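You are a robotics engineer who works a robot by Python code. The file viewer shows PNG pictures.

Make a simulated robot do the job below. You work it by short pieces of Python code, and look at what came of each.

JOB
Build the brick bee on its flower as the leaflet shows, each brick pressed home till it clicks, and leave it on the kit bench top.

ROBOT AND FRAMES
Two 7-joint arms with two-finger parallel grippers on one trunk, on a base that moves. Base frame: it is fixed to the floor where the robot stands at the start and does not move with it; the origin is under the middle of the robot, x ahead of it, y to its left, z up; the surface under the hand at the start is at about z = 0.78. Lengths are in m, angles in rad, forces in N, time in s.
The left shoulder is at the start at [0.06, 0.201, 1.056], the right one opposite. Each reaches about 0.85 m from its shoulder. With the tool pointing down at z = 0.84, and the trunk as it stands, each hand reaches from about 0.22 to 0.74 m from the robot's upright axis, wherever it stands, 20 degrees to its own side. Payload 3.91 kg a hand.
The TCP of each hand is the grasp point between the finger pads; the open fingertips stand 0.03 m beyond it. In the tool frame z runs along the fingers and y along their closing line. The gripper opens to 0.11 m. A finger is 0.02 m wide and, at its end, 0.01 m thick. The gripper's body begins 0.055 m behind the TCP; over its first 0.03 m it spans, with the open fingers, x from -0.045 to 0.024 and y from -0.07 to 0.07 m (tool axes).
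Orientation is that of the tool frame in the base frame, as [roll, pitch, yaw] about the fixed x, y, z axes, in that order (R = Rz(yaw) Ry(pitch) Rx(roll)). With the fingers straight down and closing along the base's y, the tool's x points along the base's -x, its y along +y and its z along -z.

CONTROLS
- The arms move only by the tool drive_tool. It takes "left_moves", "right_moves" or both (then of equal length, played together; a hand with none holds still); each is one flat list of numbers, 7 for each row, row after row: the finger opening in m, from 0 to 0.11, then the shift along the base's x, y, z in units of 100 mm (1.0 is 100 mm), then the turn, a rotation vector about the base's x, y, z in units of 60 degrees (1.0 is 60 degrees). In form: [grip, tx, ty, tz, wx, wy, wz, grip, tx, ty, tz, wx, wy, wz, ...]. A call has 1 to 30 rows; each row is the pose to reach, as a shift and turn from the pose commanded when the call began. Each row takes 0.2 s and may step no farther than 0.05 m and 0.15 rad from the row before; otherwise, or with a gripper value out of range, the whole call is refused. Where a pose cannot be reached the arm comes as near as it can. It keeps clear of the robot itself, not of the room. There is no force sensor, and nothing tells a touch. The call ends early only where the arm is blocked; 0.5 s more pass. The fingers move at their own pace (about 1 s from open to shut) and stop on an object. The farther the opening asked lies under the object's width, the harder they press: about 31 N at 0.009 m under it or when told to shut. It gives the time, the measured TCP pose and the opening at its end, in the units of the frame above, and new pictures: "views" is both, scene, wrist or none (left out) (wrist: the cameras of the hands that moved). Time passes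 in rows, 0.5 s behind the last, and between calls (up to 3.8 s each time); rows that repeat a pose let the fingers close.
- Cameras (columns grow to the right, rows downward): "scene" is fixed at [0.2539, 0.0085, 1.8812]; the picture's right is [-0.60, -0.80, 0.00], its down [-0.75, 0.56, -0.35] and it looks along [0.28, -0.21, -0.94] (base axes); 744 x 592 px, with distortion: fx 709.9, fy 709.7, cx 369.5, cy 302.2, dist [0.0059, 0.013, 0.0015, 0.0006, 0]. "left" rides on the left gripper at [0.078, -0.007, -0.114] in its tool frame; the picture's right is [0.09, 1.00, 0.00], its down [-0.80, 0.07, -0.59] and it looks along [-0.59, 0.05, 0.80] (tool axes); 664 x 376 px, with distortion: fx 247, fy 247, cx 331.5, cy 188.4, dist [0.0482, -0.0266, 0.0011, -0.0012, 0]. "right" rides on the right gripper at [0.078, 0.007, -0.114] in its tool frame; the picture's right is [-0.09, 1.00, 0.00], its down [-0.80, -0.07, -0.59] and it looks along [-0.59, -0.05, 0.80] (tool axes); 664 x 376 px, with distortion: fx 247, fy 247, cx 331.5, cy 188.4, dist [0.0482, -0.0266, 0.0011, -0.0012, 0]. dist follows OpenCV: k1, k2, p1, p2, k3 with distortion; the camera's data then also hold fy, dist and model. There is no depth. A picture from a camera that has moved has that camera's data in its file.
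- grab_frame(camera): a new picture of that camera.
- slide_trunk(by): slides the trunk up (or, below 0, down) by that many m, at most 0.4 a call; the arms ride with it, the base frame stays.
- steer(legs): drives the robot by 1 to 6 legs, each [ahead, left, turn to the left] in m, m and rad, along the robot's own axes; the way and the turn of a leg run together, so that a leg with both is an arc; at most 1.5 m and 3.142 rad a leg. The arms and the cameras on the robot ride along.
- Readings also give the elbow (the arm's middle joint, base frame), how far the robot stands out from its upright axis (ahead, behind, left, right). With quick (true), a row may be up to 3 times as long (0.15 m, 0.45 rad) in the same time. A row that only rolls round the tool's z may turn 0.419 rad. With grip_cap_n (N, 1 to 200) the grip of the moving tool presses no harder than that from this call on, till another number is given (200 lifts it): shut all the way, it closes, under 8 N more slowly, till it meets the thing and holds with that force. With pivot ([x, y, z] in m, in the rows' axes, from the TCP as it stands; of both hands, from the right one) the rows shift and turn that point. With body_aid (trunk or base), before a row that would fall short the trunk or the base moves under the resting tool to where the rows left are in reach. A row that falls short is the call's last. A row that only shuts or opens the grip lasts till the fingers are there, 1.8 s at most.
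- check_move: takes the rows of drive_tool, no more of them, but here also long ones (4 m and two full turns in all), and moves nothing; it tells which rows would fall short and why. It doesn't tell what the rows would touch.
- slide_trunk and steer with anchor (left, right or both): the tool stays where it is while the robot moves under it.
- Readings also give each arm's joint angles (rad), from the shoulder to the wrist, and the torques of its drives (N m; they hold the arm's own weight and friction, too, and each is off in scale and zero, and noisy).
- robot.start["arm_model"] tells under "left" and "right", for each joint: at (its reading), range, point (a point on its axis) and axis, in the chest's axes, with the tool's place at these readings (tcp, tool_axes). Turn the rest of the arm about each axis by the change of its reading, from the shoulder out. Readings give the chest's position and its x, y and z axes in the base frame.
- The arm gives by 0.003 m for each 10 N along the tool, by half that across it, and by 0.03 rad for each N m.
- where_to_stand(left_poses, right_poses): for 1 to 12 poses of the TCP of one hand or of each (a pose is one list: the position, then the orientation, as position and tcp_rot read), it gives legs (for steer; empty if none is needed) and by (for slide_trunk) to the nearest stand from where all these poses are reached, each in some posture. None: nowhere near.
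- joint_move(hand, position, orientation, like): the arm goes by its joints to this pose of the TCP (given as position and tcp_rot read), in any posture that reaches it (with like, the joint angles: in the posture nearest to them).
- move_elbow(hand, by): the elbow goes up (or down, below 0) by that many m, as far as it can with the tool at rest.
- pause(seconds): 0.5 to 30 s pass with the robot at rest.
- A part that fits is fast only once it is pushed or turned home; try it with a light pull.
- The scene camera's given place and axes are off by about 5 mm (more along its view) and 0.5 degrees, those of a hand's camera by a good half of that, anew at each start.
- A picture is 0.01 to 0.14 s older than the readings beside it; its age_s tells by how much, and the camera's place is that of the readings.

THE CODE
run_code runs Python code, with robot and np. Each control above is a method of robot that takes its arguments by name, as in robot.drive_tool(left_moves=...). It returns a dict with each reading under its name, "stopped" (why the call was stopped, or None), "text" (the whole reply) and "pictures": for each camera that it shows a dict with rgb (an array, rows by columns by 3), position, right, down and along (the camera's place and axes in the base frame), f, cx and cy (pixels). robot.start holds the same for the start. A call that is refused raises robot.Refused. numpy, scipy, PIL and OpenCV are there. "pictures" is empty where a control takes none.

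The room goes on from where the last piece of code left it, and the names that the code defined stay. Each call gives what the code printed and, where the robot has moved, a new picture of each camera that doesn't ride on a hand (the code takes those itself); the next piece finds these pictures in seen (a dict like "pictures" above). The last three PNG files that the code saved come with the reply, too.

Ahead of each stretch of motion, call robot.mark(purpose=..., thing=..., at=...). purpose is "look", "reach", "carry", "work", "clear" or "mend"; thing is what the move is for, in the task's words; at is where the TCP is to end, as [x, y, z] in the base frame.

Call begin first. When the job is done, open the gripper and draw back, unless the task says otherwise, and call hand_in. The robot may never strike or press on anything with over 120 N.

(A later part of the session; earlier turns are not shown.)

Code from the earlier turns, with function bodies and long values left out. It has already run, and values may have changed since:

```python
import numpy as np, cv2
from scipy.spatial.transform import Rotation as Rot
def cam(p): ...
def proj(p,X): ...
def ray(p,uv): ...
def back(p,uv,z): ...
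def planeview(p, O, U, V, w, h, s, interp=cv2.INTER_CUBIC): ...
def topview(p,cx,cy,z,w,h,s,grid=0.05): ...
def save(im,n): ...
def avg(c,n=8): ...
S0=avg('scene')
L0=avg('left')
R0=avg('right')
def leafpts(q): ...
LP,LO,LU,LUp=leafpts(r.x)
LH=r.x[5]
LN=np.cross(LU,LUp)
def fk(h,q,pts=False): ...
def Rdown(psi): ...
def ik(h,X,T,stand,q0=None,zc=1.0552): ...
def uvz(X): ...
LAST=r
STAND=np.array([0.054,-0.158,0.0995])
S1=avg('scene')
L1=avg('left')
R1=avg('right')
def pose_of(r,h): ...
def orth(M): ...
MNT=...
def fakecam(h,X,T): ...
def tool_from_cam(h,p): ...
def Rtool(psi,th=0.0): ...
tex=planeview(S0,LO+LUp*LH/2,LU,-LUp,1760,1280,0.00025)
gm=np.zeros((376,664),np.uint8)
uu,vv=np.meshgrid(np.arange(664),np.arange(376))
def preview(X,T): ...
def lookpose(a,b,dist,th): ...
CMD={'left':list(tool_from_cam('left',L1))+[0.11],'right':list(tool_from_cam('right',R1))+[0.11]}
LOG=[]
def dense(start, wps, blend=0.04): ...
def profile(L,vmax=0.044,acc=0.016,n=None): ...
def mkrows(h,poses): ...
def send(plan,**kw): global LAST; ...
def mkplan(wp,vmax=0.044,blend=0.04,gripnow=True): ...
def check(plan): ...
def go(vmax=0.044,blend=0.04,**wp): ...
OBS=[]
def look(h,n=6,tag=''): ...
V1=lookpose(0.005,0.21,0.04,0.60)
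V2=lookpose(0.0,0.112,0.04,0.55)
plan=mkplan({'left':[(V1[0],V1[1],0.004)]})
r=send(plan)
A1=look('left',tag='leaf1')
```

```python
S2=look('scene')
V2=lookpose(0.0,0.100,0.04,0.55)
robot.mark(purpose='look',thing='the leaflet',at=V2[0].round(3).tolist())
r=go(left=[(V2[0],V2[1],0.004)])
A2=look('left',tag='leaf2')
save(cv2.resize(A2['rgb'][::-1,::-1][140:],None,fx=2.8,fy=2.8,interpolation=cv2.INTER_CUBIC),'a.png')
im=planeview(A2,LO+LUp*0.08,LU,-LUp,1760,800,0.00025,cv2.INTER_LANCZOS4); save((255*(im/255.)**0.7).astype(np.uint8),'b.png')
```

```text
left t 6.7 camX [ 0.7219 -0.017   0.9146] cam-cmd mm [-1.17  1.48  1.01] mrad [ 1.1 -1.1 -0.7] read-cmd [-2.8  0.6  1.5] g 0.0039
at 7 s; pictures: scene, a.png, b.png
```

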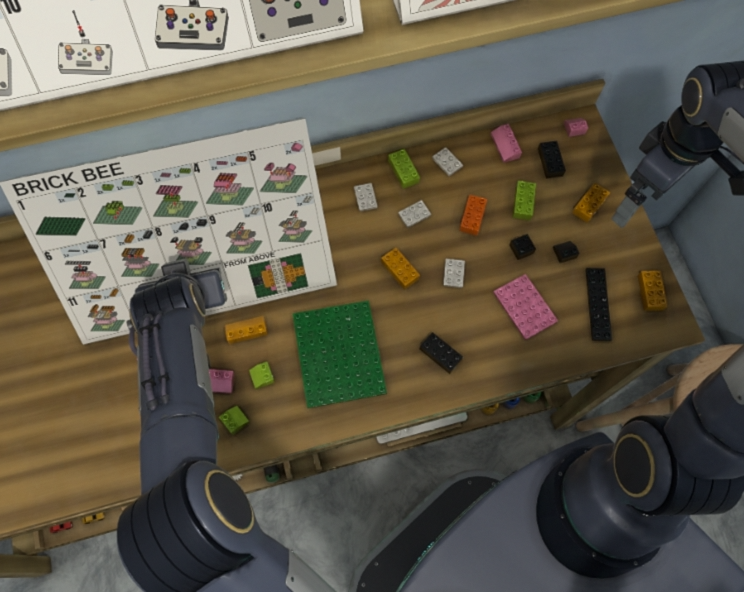

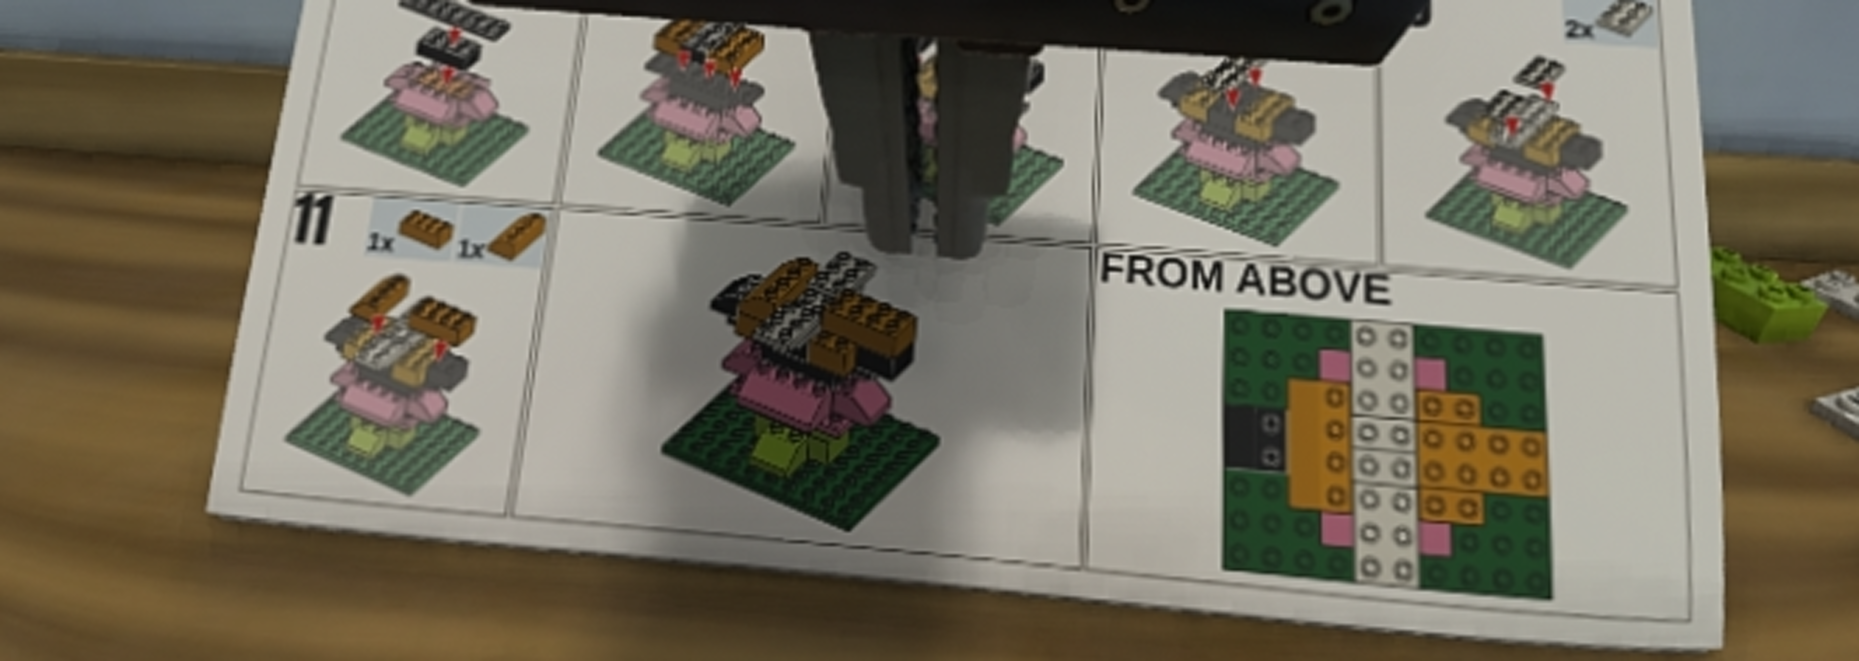

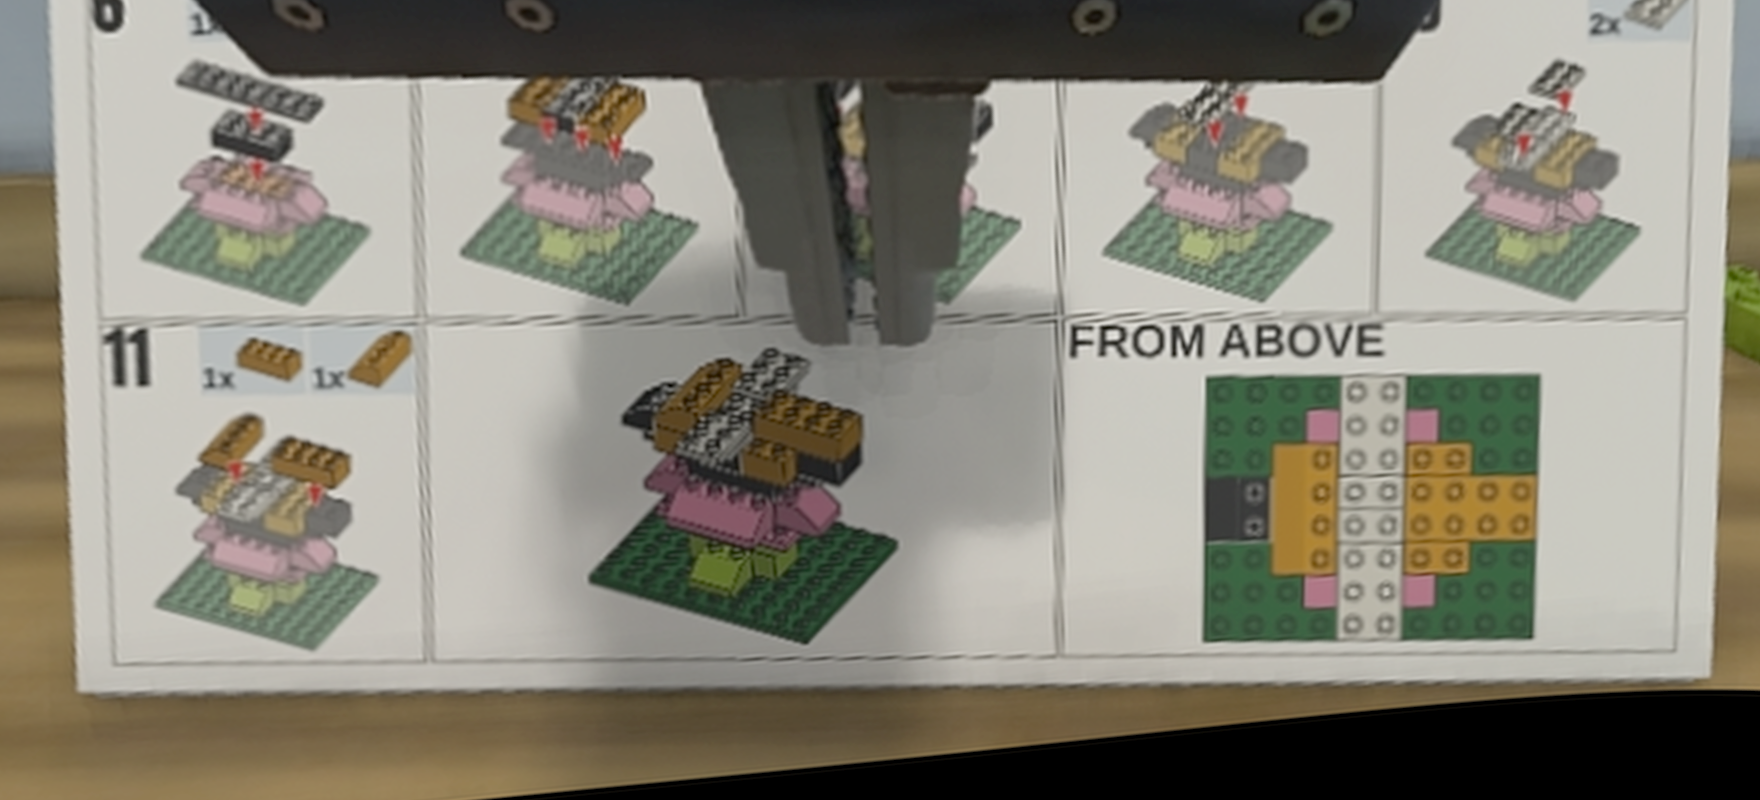

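```python
from scipy.ndimage import map_coordinates
G=dict(P=0.016,H=0.0192,Hp=0.0064,Hb=0.0064,rs=0.0048,hs=0.0034,ri=0.0032,gap=0.0002,lip=0.0034,flat=0.016,zt=0.78)
def Rz(a): return Rot.from_euler('z',a).as_matrix()
class Ob:
    def __init__(s,name,nx,ny,kind,X,yaw):
        s.name=name; s.nx=nx; s.ny=ny; s.kind=kind; s.X=np.array(X,float); s.R=Rz(yaw)
    def h(s,G): return {'b':G['H'],'s':G['H'],'p':G['Hp'],'base':G['Hb']}[s.kind]
    @property
    def yaw(s): return np.arctan2(s.R[1,0],s.R[0,0])
    def verts(s,G):
        a=s.nx*G['P']/2-G['gap']; b=s.ny*G['P']/2-G['gap']; h=s.h(G)
        pr=[(-b,0),(b,0),(b,G['lip']),(-s.ny*G['P']/2+G['flat'],h),(-b,h)] if s.kind=='s' else [(-b,0),(b,0),(b,h),(-b,h)]
        return np.array([(-a,y,z) for y,z in pr]+[(a,y,z) for y,z in pr]),len(pr)
    def edges(s):
        n=5 if s.kind=='s' else 4
        return [(i,(i+1)%n) for i in range(n)]+[(n+i,n+(i+1)%n) for i in range(n)]+[(i,n+i) for i in range(n)]
    def planes(s,G):
        V,n=s.verts(G); N=[(-1,0,0),(1,0,0)]; d=[-V[0,0],V[n,0]]
        for i in range(n):
            e=V[(i+1)%n]-V[i]; m=np.array([0,e[2],-e[1]]); m/=np.linalg.norm(m); N.append(m); d.append(m@V[i])
        return np.array(N,float),np.array(d)
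    def studs(s,G):
        return np.array([((i-(s.nx-1)/2)*G['P'],(j-(s.ny-1)/2)*G['P']) for i in range(s.nx) for j in range(1 if s.kind=='s' else s.ny)])
    def copy(s):
        o=Ob(s.name,s.nx,s.ny,s.kind,s.X,0); o.R=s.R.copy(); return o
def hit_convex(N,d,c,D):
    nd=D@N.T; num=d-N@c
    with np.errstate(divide='ignore',invalid='ignore'): t=num/nd
    te=np.where(nd<0,t,-np.inf); tin=te.max(1); tout=np.where(nd>0,t,np.inf).min(1)
    return np.where((tin<tout)&(tin>0),tin,np.inf),te.argmax(1)
def hit_studs(S,z0,z1,r,c,D):
    o=c[:2]-S; a=(D[:,:2]**2).sum(1)[:,None]+1e-14; b=D[:,:2]@o.T; cc=(o**2).sum(1)[None]-r*r
    disc=b*b-a*cc; sq=np.sqrt(np.maximum(disc,0)); t0=(-b-sq)/a; t1=(-b+sq)/a
    za=(z1-c[2])/D[:,2]; zb=(z0-c[2])/D[:,2]; lo=np.minimum(za,zb)[:,None]; hi=np.maximum(za,zb)[:,None]
    tin=np.maximum(t0,lo); ok=(disc>0)&(tin<np.minimum(t1,hi))&(tin>0)
    return np.where(ok,tin,np.inf).min(1)
def first_hit(obs,C,D,G,shr=0.0):
    t=np.full(len(D),np.inf); Dn=D/np.linalg.norm(D,axis=1)[:,None]
    for o in obs:
        w=o.X+o.R[:,2]*0.01-C; rad=np.hypot(o.nx,o.ny)*0.008+0.02
        m=np.nonzero(w@w-(Dn@w)**2<rad*rad)[0]
        if not len(m): continue
        c=o.R.T@(C-o.X); Dl=D[m]@o.R; N,d=o.planes(G)
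        tt=np.minimum(hit_convex(N,d-shr,c,Dl)[0],hit_studs(o.studs(G),o.h(G),o.h(G)+G['hs']-shr,G['rs']-shr,c,Dl))
        t[m]=np.minimum(t[m],tt)
    return t
def samples(o,step,nang=12,use=('e','top')):
    # returns descriptor arrays
    V,n=o.verts(G); rows=[]
    if 'e' in use:
        for k,(i,j) in enumerate(o.edges()):
            L=np.linalg.norm(V[i]-V[j]); m=int((L-0.002)/step)
            if m<1: continue
            for f in (np.arange(m)+.5)/m: rows.append((0,i,j,(0.001+f*(L-0.002))/L))
    for ty,nm in ((1,'top'),(2,'in'),(3,'foot')):
        if nm in use:
            for k in range(len(o.studs(G))):
                for a in np.arange(nang)*2*np.pi/nang: rows.append((ty,k,0,a))
    return np.array(rows)
def spts(o,S,G):
    V,n=o.verts(G); ty=S[:,0].astype(int); i=S[:,1].astype(int); j=S[:,2].astype(int); f=S[:,3]
    X=np.zeros((len(S),3)); T=np.zeros((len(S),3)); e=ty==0
    T[e]=V[j[e]]-V[i[e]]; X[e]=V[i[e]]+f[e,None]*T[e]
    c=~e; r=np.where(ty[c]==2,G['ri'],G['rs'])
    X[c,:2]=o.studs(G)[i[c]]+r[:,None]*np.c_[np.cos(f[c]),np.sin(f[c])]; X[c,2]=o.h(G)+np.where(ty[c]==3,0,G['hs'])
    T[c,:2]=np.c_[-np.sin(f[c]),np.cos(f[c])]
    return X,T/np.linalg.norm(T,axis=1)[:,None]
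def tv2w(c,r,cx,cy,n,s,z):
    X=np.array([cx+(n/2-r)*s,cy-(c-n/2)*s,0.80]); C=S0['position']; return C+(X-C)*(z-C[2])/(0.80-C[2])
OB={}
def add(name,nx,ny,kind,a,b,tv=(0.53,-0.53,1500,0.0004)):
    z=0.786 if kind=='p' else 0.80
    A=tv2w(*a,*tv,z); B=tv2w(*b,*tv,z); yaw=np.arctan2(*(B-A)[1::-1]); c=(A+B)/2; c[2]=0.78
    if kind=='s': c+=Rz(yaw)@[0,0.008,0]
    OB[name]=Ob(name,nx,ny,kind,c,yaw)
add('w1',3,2,'p',(258,291),(310,180)); add('w2',3,2,'p',(678,371),(675,248)); add('w3',3,2,'p',(343,419),(463,431)); add('w4',3,2,'p',(322,781),(405,695))
add('limeA',4,2,'b',(494,288),(525,135)); add('limeB',4,2,'b',(771,700),(887,595)); add('yelA',4,2,'b',(205,662),(203,502)); add('orange',4,2,'b',(543,619),(669,525))
add('blkA',4,2,'b',(1024,637),(1096,502)); add('blkB',4,2,'b',(124,1047),(96,893)); add('yelB',4,2,'b',(975,846),(1129,812)); add('blk22',2,2,'b',(639,805),(713,822))
add('p4R',4,2,'s',(955,445),(998,328)); add('p2R',2,2,'s',(1245,510),(1282,524)); add('blkS',2,2,'s',(790,945),(828,957))
add('pinkP',6,4,'p',(489,1142),(518,907)); add('blkP',8,2,'p',(651,1314),(842,1073))
tv=(0.62,0.02,900,0.0003)
add('p2L',2,2,'s',(137,170),(192,172),tv); add('yelS',4,2,'s',(590,296),(738,358),tv); add('p4L',4,2,'s',(452,470),(333,365),tv); add('ls1',2,2,'s',(617,602),(632,550),tv); add('ls2',2,2,'s',(328,655),(331,710),tv)
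A=back(S2,[655,307],0.80);B=back(S2,[652,271],0.80); OB['yelC']=Ob('yelC',4,2,'b',[*((A+B)/2)[:2],0.78],np.arctan2(*(B-A)[1::-1]))
c4=back(S2,[[293.5,312],[369,301.5],[385.5,394.5],[307.5,406.5]],0.786); print(c4,np.linalg.norm(c4-np.roll(c4,1,0),axis=1))
d=c4[0]+c4[1]-c4[2]-c4[3]; OB['base']=Ob('base',10,8,'base',[*c4.mean(0)[:2],0.78],np.arctan2(d[1],d[0]))
def draw(p,obs,box=None,sc=4,gam=0.7,use=('e','top'),occ=None,mask=None):
    H_,W_=p['rgb'].shape[:2]; x0,y0,x1,y1=box or (0,0,W_,H_)
    im=cv2.resize(p['rgb'][y0:y1,x0:x1],None,fx=sc,fy=sc,interpolation=cv2.INTER_CUBIC); im=(255*(im/255.)**gam).astype(np.uint8)
    C=np.array(p['position'])
    for o in obs:
        S=samples(o,0.0012,16,use); X,_=spts(o,S,G); X=X@o.R.T+o.X
        vis=first_hit(occ or obs,C,X-C,G,0.0002)>0.9995; uv=proj(p,X[vis])
        for u,v in uv:
            if mask is not None and 0<=u<W_-1 and 0<=v<H_-1 and mask[int(v+.5),int(u+.5)]: continue
            cv2.circle(im,(int(((u-x0+.5)*sc-.5)*16),int(((v-y0+.5)*sc-.5)*16)),12,(0,255,255),-1,cv2.LINE_AA,4)
    return im
save(draw(S2,list(OB.values()),(280,100,680,420),4),'a.png')
save(draw(R1,[],(330,20,620,180),6),'b.png')
```

```text
[[ 0.64089975 -0.12568347  0.786     ]
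 [ 0.58149305 -0.23566122  0.786     ]
 [ 0.44124174 -0.16306963  0.786     ]
 [ 0.49900172 -0.05412192  0.786     ]] [0.15892169 0.12499704 0.15792393 0.12331187]
at 7 s; pictures: a.png, b.png
```

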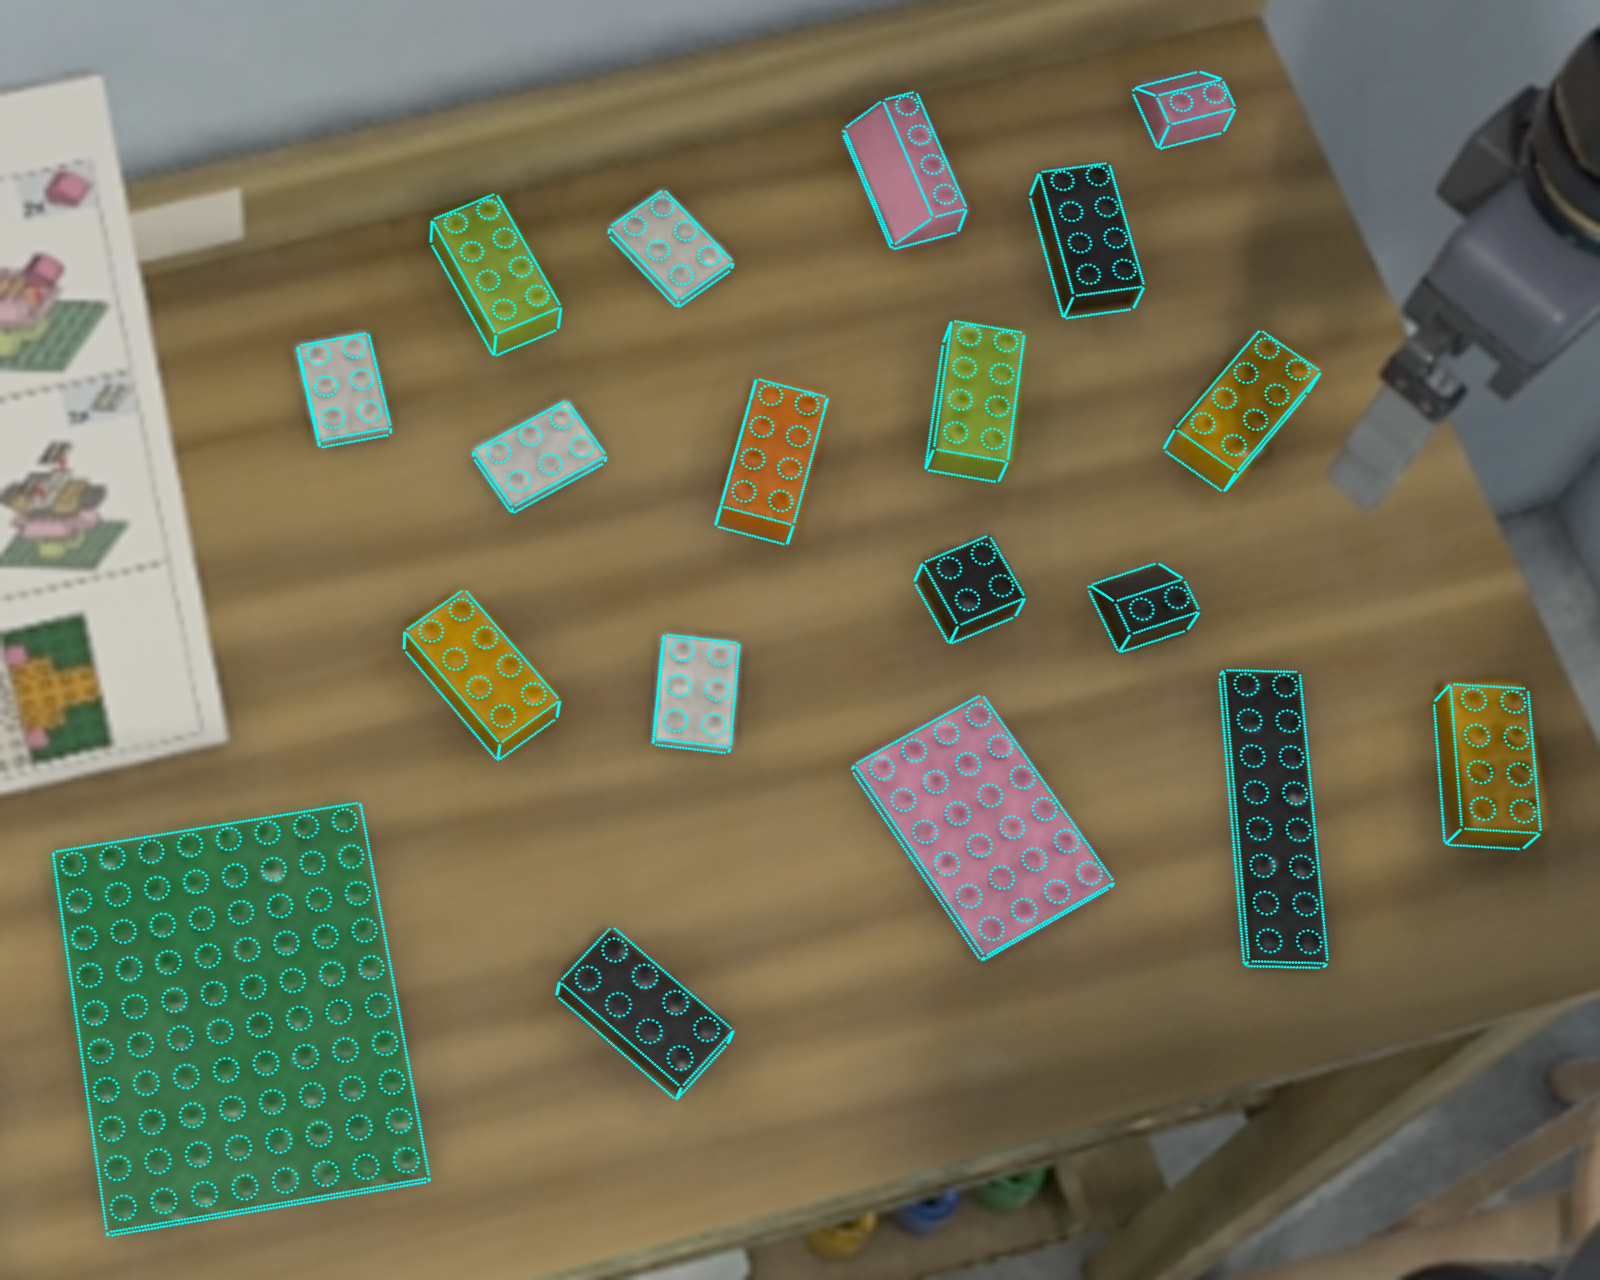

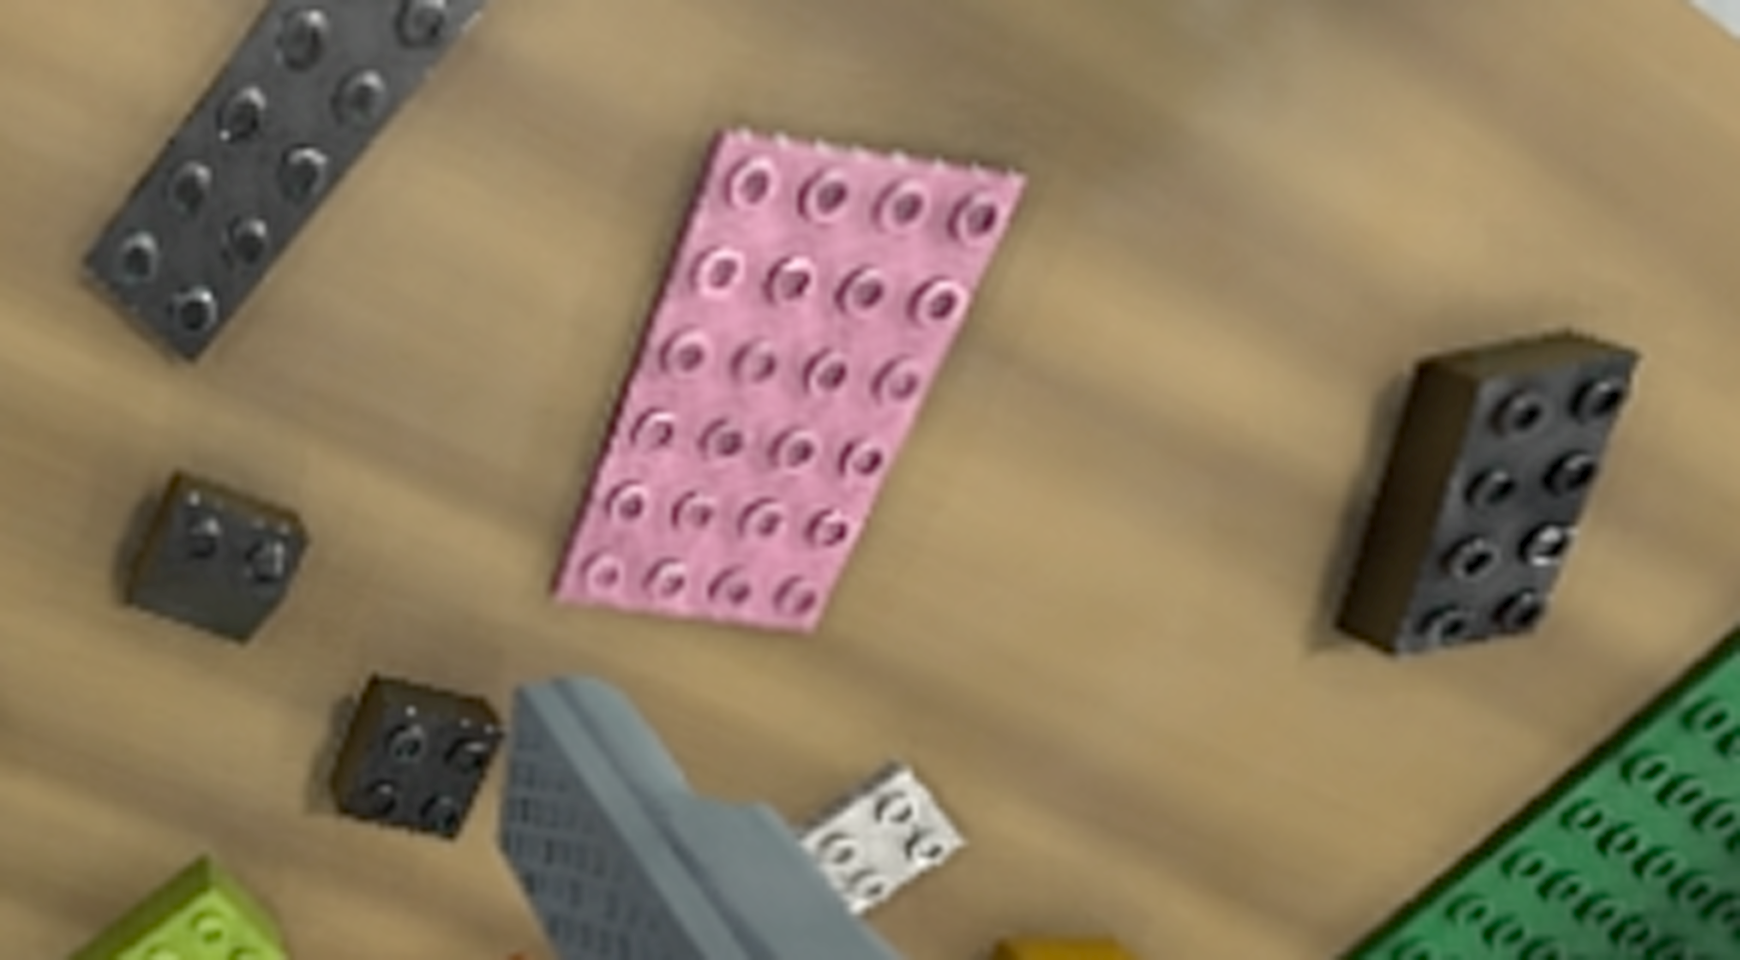

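```python
import time
def rv2R(v): return cv2.Rodrigues(np.asarray(v,float))[0]
def Rz(a): c,s=np.cos(a),np.sin(a); return np.array([[c,-s,0],[s,c,0],[0,0,1.]])
PAR={}; PRI={}
def defpar(k,v,sig,mean=None):
    PAR[k]=np.atleast_1d(np.array(v,float)); PRI[k]=(PAR[k].copy() if mean is None else np.array(mean,float),np.ones(len(PAR[k]))*np.array(sig,float))
GK=['P','H','Hp','Hb','rs','hs','ri','gap','lip','flat','zt']
for k,s in zip(GK,[5e-4,1e-3,1e-3,1.5e-3,4e-4,7e-4,4e-4,2e-4,1e-3,1e-3,8e-3]): defpar(k,G[k],s)
def syncG():
    for k in GK: G[k]=float(PAR[k][0])
for h in('left','right'): defpar('he:'+h,np.zeros(6),[.003]*3+[.006]*3)
defpar('he:scene',np.zeros(6),[.007]*3+[.01]*3)
class Inst:
    # mode: table | model | held
    def __init__(s,ob,mode,key,loc=None,dev=None,R0=None): s.ob=ob; s.mode=mode; s.key=key; s.loc=loc; s.dev=dev; s.R0=R0
    def keys(s): return [s.key]+([s.dev] if s.dev else [])
    def pose(s):
        q=PAR[s.key]
        if s.mode=='held': return rv2R(q[3:])@s.R0,q[:3]
        R=Rz(q[2]); X=np.array([q[0],q[1],G['zt']])
        if len(q)==6: X[2]+=q[3]; R=rv2R([q[4],q[5],0])@R
        if s.mode=='model':
            a,b,nH,nP,yw=s.loc; l=np.array([a*G['P'],b*G['P'],G['Hb']+nH*G['H']+nP*G['Hp']]); Rl=Rz(yw)
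            if s.dev: d=PAR[s.dev]; l=l+d[:3]; Rl=rv2R(d[3:])@Rl
            X=X+R@l; R=R@Rl
        return R,X
def vtool(v):
    X,T=v['X'],v['T']; d=PAR[v['key']]
    return X+d[:3],rv2R(d[3:])@T
def vcam(v):
    h=v['h']; e=PAR['he:'+h]
    if h=='scene':
        R,C,K,d=v['cam0']; return R@rv2R(e[3:]).T,C+e[:3]
    X,T=vtool(v); c,Rm=MNT[h]
    return Rm@rv2R(e[3:]).T@T.T,X+T@(c+e[:3])
def vpic(v):
    R,C=vcam(v); p=dict(v); p.update(position=C,right=R[0],down=R[1],along=R[2]); return p
def wpose(v,I):
    R,X=I.pose()
    if I.mode=='held':
        Xt,T=vtool(v); return T@R,Xt+T@X
    return R,X
def wob(v,I):
    o=I.ob.copy(); o.R,o.X=wpose(v,I); return o
def fproj(v,R,C,X):
    Xc=(X-C)@R.T; d=v['dist']; z=np.maximum(Xc[:,2],1e-3); x=Xc[:,0]/z; y=Xc[:,1]/z; r2=np.minimum(x*x+y*y,3.2)
    k=1+d[0]*r2+d[1]*r2*r2
    return np.c_[v['f']*(x*k+2*d[2]*x*y+d[3]*(r2+2*x*x))+v['cx'],v['fy']*(y*k+d[2]*(r2+2*y*y)+2*d[3]*x*y)+v['cy']]
BODY={'left':np.array([[66,376],[130,272],[114,250],[148,203],[502,229],[520,250],[535,287],[590,376]]),
      'right':np.array([[68,376],[135,284],[122,271],[155,220],[513,200],[527,225],[532,260],[600,340],[600,376]])}
BOXN=np.array([[1,0,0],[-1,0,0],[0,1,0],[0,-1,0],[0,0,1],[0,0,-1.]])
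FING=[(0.0115,-0.0006,0.0120,0.0,0.0312),(0.0145,-0.0006,0.021,-0.06,0.011)]
def finger_hit(v,C,D):
    X,T=vtool(v); c=T.T@(C-X); Dl=D@T; t=np.full(len(D),np.inf); g=v['g']/2
    for hx,y0,y1,z0,z1 in FING:
        for lo,hi in((g+y0,g+y1),(-g-y1,-g-y0)):
            t=np.minimum(t,hit_convex(BOXN,np.array([hx,hx,hi,-lo,z1,-z0]),c,Dl)[0])
    return t
NV=[0]
def mkview(p,insts,h=None,g=None,sig=(0.0004,0.001),only=None,polys=()):
    v=dict(p); v['h']=h or p['h']; v['insts']=list(insts); v['only']=only; NV[0]+=1; v['key']=f'v{NV[0]}'
    f=v.get('f32',v['rgb']).astype(np.float32); v['img']=255*(f/255)**0.8
    m=np.zeros(f.shape[:2],np.uint8)
    if v['h']=='scene': v['cam0']=cam(p); defpar(v['key'],np.zeros(6),1e-6)
    else:
        v['X'],v['T']=tool_from_cam(v['h'],p); v['g']=g if g is not None else p['g']; defpar(v['key'],np.zeros(6),[sig[0]]*3+[sig[1]]*3); cv2.fillPoly(m,[BODY[v['h']]],1)
    for pl in polys: cv2.fillPoly(m,[np.array(pl,np.int32)],1)
    m[:3]=1;m[-3:]=1;m[:,:3]=1;m[:,-3:]=1
    v['mask']=m; return v
def vis_samples(v,I,obs,step,use,nang=12):
    R,C=vcam(v); o=wob(v,I); S=samples(o,step,nang,use)
    if not len(S): return S,np.zeros((0,2)),np.zeros((0,2))
    X,T=spts(o,S,G); X=X@o.R.T+o.X; T=T@o.R.T
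    uv=fproj(v,R,C,X); Hh,W=v['mask'].shape
    ok=(uv[:,0]>0)&(uv[:,0]<W-1)&(uv[:,1]>0)&(uv[:,1]<Hh-1)&((X-C)@R[2]>0.02)
    ok[ok]=v['mask'][uv[ok,1].round().astype(int),uv[ok,0].round().astype(int)]==0
    S,X,T,uv=S[ok],X[ok],T[ok],uv[ok]
    if len(S):
        t=first_hit(obs,C,X-C,G,0.00015); ok=t>0.9999
        if v['h']!='scene': ok&=finger_hit(v,C,X-C)>1.0
        S,X,T,uv=S[ok],X[ok],T[ok],uv[ok]
    tg=fproj(v,R,C,X+T*1e-4)-uv; tg/=np.linalg.norm(tg,axis=1)[:,None]+1e-12
    return S,uv,tg
def measure(v,rng,use=('e',),minsep=1.8,thr=3.0):
    obs=[wob(v,I) for I in v['insts']]; R,C=vcam(v); blocks=[]; per=[]
    for I,o in zip(v['insts'],obs):
        if v['only'] is not None and I.ob.name not in v['only']: continue
        step=max(0.0012,1.6*np.linalg.norm(o.X-C)/v['f'])
        S,uv,tg=vis_samples(v,I,obs,step,use)
        if len(S)>=4: per.append((I,S,uv,tg))
    for I,S,uv,tg in per:
        n=np.c_[-tg[:,1],tg[:,0]]; ss=np.arange(-rng-1,rng+1.01,0.25); prof=0
        for a in(-0.8,0,0.8):
            q=uv[:,None]+n[:,None]*ss[None,:,None]+a*tg[:,None]*np.where(S[:,0]==0,1,0.5)[:,None,None]
            prof=prof+np.stack([map_coordinates(v['img'][...,c],[q[...,1],q[...,0]],order=1,mode='nearest') for c in range(3)],-1)/3
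        gr=np.linalg.norm(prof[:,4:]-prof[:,:-4],axis=2); s2=ss[2:-2]
        gr=(gr[:,:-2]+2*gr[:,1:-1]+gr[:,2:])/4; s2=s2[1:-1]
        pk=(gr[:,1:-1]>=gr[:,:-2])&(gr[:,1:-1]>gr[:,2:]); sc=np.where(pk,gr[:,1:-1]*np.exp(-0.5*(s2[1:-1]/(0.6*rng))**2),0)
        k=sc.argmax(1)+1; i=np.arange(len(k)); a,b,c=gr[i,k-1],gr[i,k],gr[i,k+1]
        off=s2[k]+0.25*0.5*(a-c)/np.minimum(a-2*b+c,-1e-6)
        ok=(sc.max(1)>0)&(b>thr); w=np.clip(b/25,0,1)*np.where(S[:,0]==0,1,0.6)
        # drop samples with another parallel model edge too near
        alluv=np.vstack([p_[2] for p_ in per]); alltg=np.vstack([p_[3] for p_ in per])
        for j0 in range(0,len(uv),400):
            sl=slice(j0,j0+400); d=alluv[None]-uv[sl,None]; dn=np.abs((d*n[sl,None]).sum(2)); dt=np.abs((d*tg[sl,None]).sum(2))
            near=((dn>0.35)&(dn<minsep)&(dt<1.2)&(np.abs(tg[sl]@alltg.T)>0.85)).any(1); w[sl]*=np.where(near,0.3,1)
        if ok.sum()>=4: blocks.append(dict(v=v,I=I,S=S[ok],n=n[ok],q=(uv+n*off[:,None])[ok],w=w[ok]))
    return blocks
def bres(b):
    v,I=b['v'],b['I']; R,C=vcam(v); Ro,Xo=wpose(v,I); X,_=spts(I.ob,b['S'],G)
    return ((fproj(v,R,C,X@Ro.T+Xo)-b['q'])*b['n']).sum(1)
def solve(blocks,free,it=3,c=0.5,sp=1.2):
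    free=[k for k in dict.fromkeys(free)]; idx={}; n=0
    for k in free: idx[k]=np.arange(n,n+len(PAR[k])); n+=len(PAR[k])
    for _ in range(it):
        Hs=np.zeros((n,n)); gv=np.zeros(n)
        for k in free: m,s=PRI[k]; Hs[idx[k],idx[k]]+=1/s**2; gv[idx[k]]+=(PAR[k]-m)/s**2
        for b in blocks:
            ks=[k for k in GK+['he:'+b['v']['h'],b['v']['key']]+b['I'].keys() if k in idx]
            if not ks: continue
            r=bres(b); J=[]
            for k in ks:
                for j in range(len(PAR[k])):
                    PAR[k][j]+=1e-6
                    if k in G: syncG()
                    J.append((bres(b)-r)/1e-6); PAR[k][j]-=1e-6
                    if k in G: syncG()
            J=np.array(J).T; w=b['w']**2/(1+(r/c)**2)/sp**2; ii=np.concatenate([idx[k] for k in ks])
            Hs[np.ix_(ii,ii)]+=J.T@(J*w[:,None]); gv[ii]+=J.T@(w*r)
        d=-np.linalg.solve(Hs,gv)
        for k in free: PAR[k]+=d[idx[k]]
        syncG()
    Cv=np.linalg.inv(Hs); return {k:np.sqrt(np.diag(Cv)[idx[k]]) for k in free}
def fit(views,free,rngs=(4,3,2,1.5),use=('e',),it=2,verb=True):
    for rng in rngs:
        B=[b for v in views for b in measure(v,rng,use)]
        sd=solve(B,free,it,c=max(0.4,rng*0.3))
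    if verb:
        for v in views:
            r=np.concatenate([bres(b) for b in B if b['v'] is v]+[[0]]); print(v['key'],v['h'],v.get('tag',''),len(r),'med|r| %.2f'%np.median(abs(r)),(PAR[v['key']]*1e3).round(2))
    return sd,B
def show(v,box=None,sc=4,gam=0.7,use=('e','top'),names=None,dots=True):
    H_,W_=v['rgb'].shape[:2]; x0,y0,x1,y1=box or (0,0,W_,H_)
    im=cv2.resize(v['rgb'][y0:y1,x0:x1],None,fx=sc,fy=sc,interpolation=cv2.INTER_CUBIC); im=(255*(im/255.)**gam).astype(np.uint8)
    obs=[wob(v,I) for I in v['insts']]; C=vcam(v)[1]
    for I,o in zip(v['insts'],obs):
        if not dots or (names and I.ob.name not in names): continue
        S,uv,tg=vis_samples(v,I,obs,max(0.0008,6/sc*np.linalg.norm(o.X-C)/v['f']),use,16)
        for a,b in uv: cv2.circle(im,(int(((a-x0+.5)*sc-.5)*16),int(((b-y0+.5)*sc-.5)*16)),13,(0,255,255),-1,cv2.LINE_AA,4)
    return im
INST={}
for nme,o in OB.items():
    defpar('o:'+nme,[o.X[0],o.X[1],o.yaw],[0.02,0.02,0.2]); INST[nme]=Inst(o,'table','o:'+nme)
II=list(INST.values()); lefts=['p2L','yelS','p4L','ls1','ls2']
vS2=mkview(S2,II,'scene',only=[n for n in OB if n not in lefts]); vS1=mkview(S1,II,'scene',only=lefts)
vL0=mkview(L0,II,'left',0.11); vL1=mkview(L1,II,'left',0.11); vR0=mkview(R0,II,'right',0.11); vR1=mkview(R1,II,'right',0.11)
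t0=time.time(); sd,B=fit([vS1,vS2],['o:'+n for n in OB],(2,1.5)); print(time.time()-t0)
save(np.vstack([show(vL0,(0,0,664,240),2.5),show(vL1,(0,0,664,240),2.5)]),'a.png')
save(np.vstack([show(vR0,(0,0,664,260),2.5),show(vR1,(0,0,664,240),2.5)]),'b.png')
```

```text
v2 scene  518 med|r| 0.24 [0. 0. 0. 0. 0. 0.]
v1 scene  2116 med|r| 0.25 [0. 0. 0. 0. 0. 0.]
1.3655743598937988
at 7 s; pictures: a.png, b.png
```

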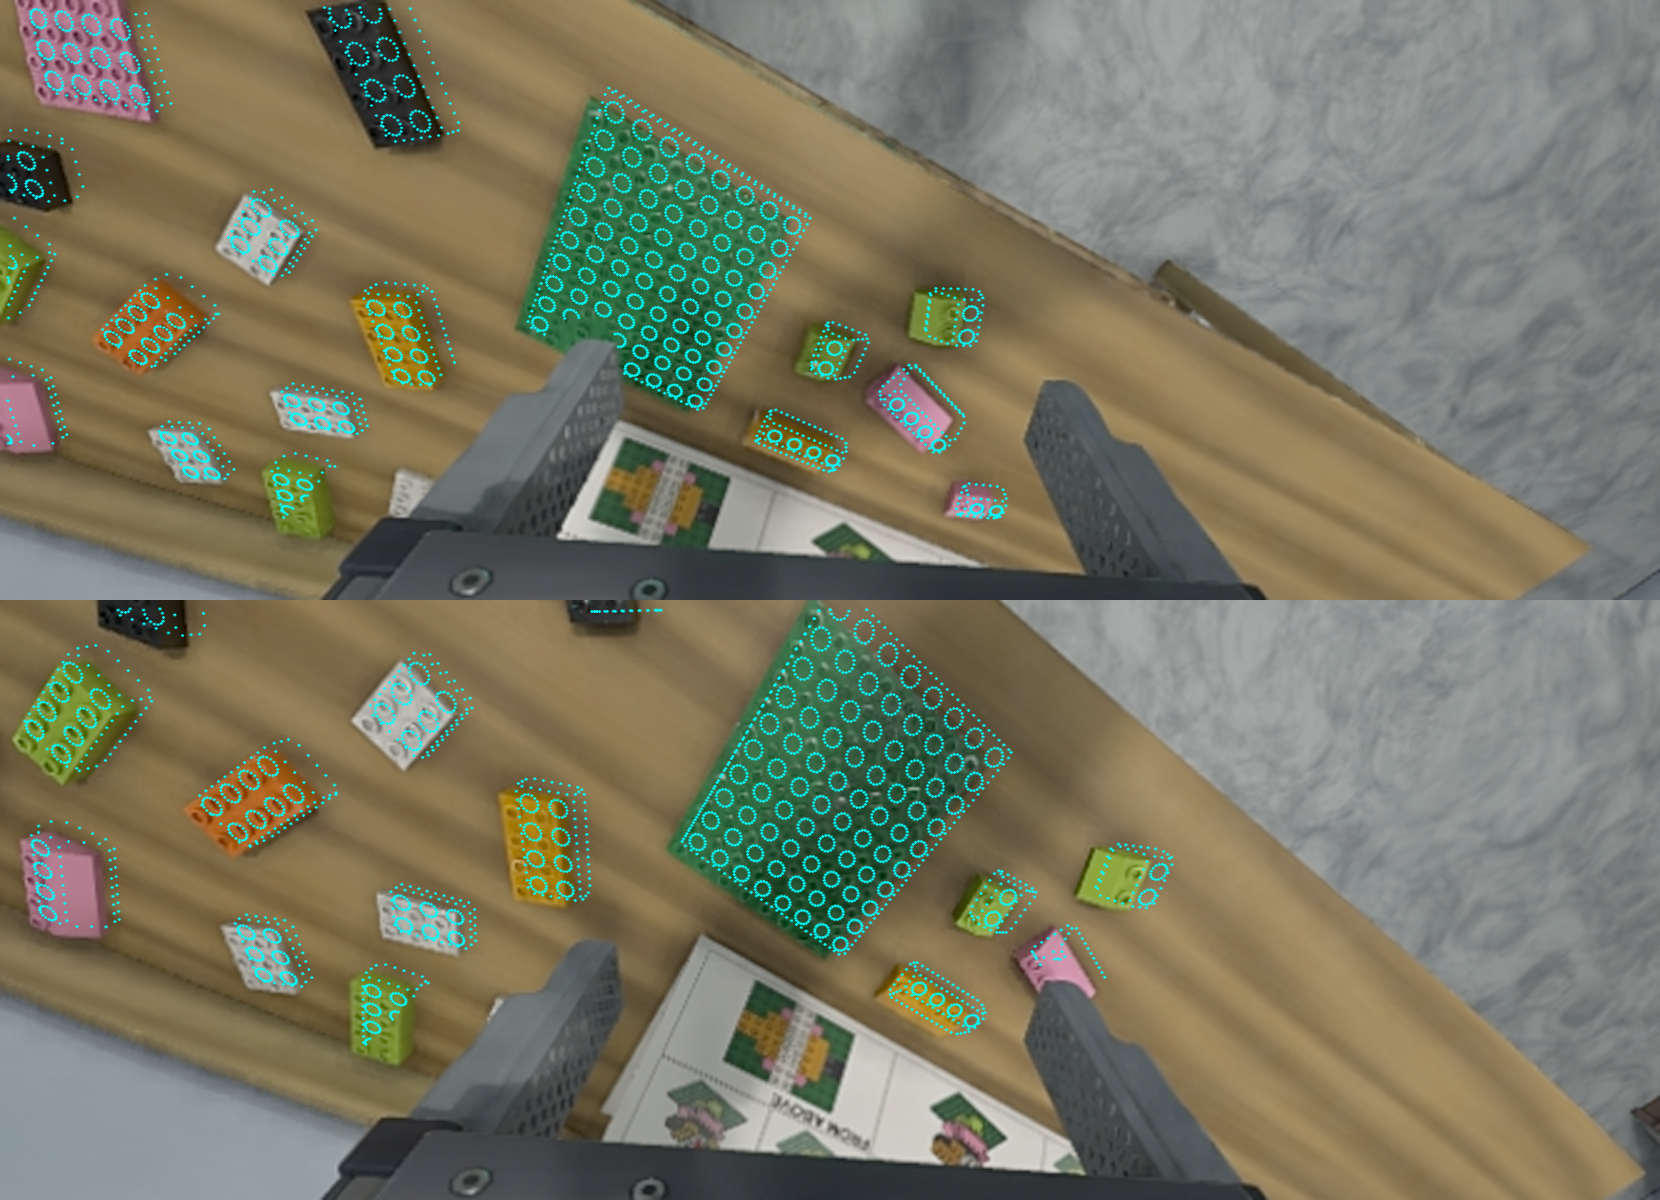

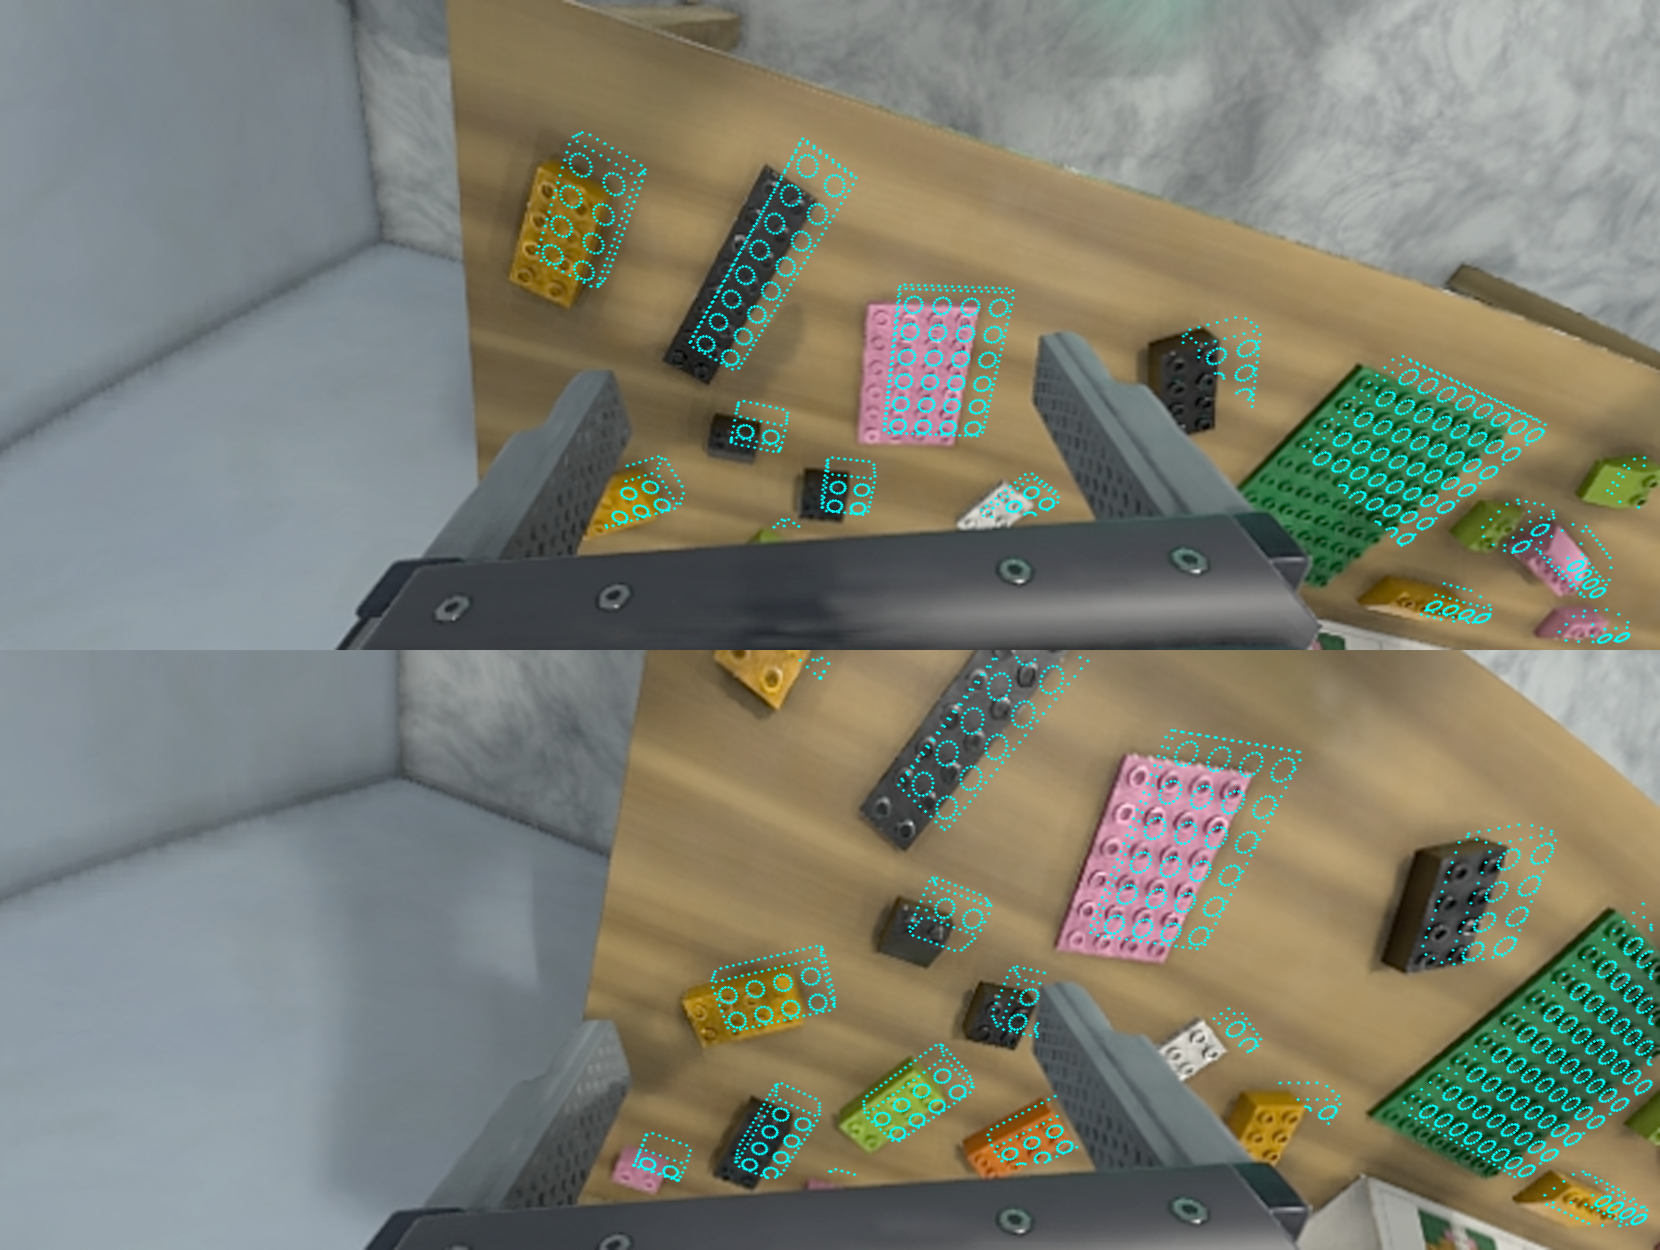

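```python
def coarse(v,rng=20,minn=25,use=('e',)):
    obs=[wob(v,I) for I in v['insts']]; R,C=vcam(v); out=[]
    im=cv2.GaussianBlur(v['img'].astype(np.float32),(0,0),1.0); gx=cv2.Sobel(im,cv2.CV_32F,1,0)/8; gy=cv2.Sobel(im,cv2.CV_32F,0,1)/8
    Hh,W=im.shape[:2]; du,dv=[a.ravel() for a in np.meshgrid(np.arange(-rng,rng+1),np.arange(-rng,rng+1))]
    for I,o in zip(v['insts'],obs):
        if v['only'] is not None and I.ob.name not in v['only']: continue
        S,uv,tg=vis_samples(v,I,obs,max(0.002,2*np.linalg.norm(o.X-C)/v['f']),use)
        if len(S)<minn: continue
        n=np.c_[-tg[:,1],tg[:,0]]
        x=np.clip(uv[:,0].round().astype(int)[None]+du[:,None],0,W-1); y=np.clip(uv[:,1].round().astype(int)[None]+dv[:,None],0,Hh-1)
        sc=np.minimum(np.linalg.norm(gx[y,x]*n[None,:,:1]+gy[y,x]*n[None,:,1:],axis=2),14).mean(1); k=sc.argmax()
        out.append(dict(v=v,I=I,S=S,n=n,q=uv+[du[k],dv[k]],w=np.ones(len(S))*0.3,sh=(int(du[k]),int(dv[k]))))
    return out
VW=[vS1,vS2,vL0,vL1,vR0,vR1]
free=['o:'+n for n in OB]+['he:left','he:right','he:scene','zt']+[v['key'] for v in VW[2:]]
for rng in (24,6):
    B=[b for v in VW[2:] for b in coarse(v,rng)]+measure(vS1,1.5)+measure(vS2,1.5)
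    solve(B,free,6,c=2.0)
sd,B=fit(VW,free+['P','H','Hp','Hb','gap','lip','flat'],(3,2,1.5,1.5))
def rep(sd,keys):
    for k in keys: print(k,(PAR[k]*1e3).round(2),'+-',(sd[k]*1e3).round(2) if k in sd else '')
rep(sd,GK+['he:left','he:right','he:scene','o:base'])
save(np.vstack([show(vL0,(0,0,664,240),2.5),show(vL1,(0,0,664,240),2.5)]),'a.png')
save(np.vstack([show(vR0,(0,0,664,260),2.5),show(vR1,(0,0,664,240),2.5)]),'b.png')
```

```text
v2 scene  517 med|r| 0.19 [0. 0. 0. 0. 0. 0.]
v1 scene  2100 med|r| 0.21 [0. 0. 0. 0. 0. 0.]
v3 left  1208 med|r| 0.18 [ 0.25 -0.09  0.14 -0.32 -0.57 -0.17]
v4 left  1222 med|r| 0.17 [-0.29  0.08 -0.12  0.34  0.63  0.34]
v5 right  1158 med|r| 0.20 [-0.03  0.28  0.19  0.18  0.13 -0.32]
v6 right  1264 med|r| 0.15 [ 0.01 -0.19 -0.18 -0.08 -0.18  0.33]
P [15.97] +- [0.06]
H [18.24] +- [0.21]
Hp [5.85] +- [0.27]
Hb [5.32] +- [0.28]
rs [4.8] +- 
hs [3.4] +- 
ri [3.2] +- 
gap [0.16] +- [0.06]
lip [5.89] +- [0.33]
flat [15.06] +- [0.32]
zt [776.59] +- [2.33]
he:left [ 1.73  1.37 -0.76 -3.61  1.5  -6.53] +- [1.85 1.84 2.01 1.36 2.2  2.56]
he:right [ 2.28  5.04 -0.21 -5.17 -0.71 -1.65] +- [2.1  2.11 2.04 1.16 1.96 2.58]
he:scene [ 0.78 -0.44 -2.82 -8.82 -0.14 10.93] +- [3.38 3.03 3.1  2.25 2.71 2.52]
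o:base [ 544.82 -151.68 -448.  ] +- [1.8  1.76 3.22]
at 7 s; pictures: a.png, b.png
```

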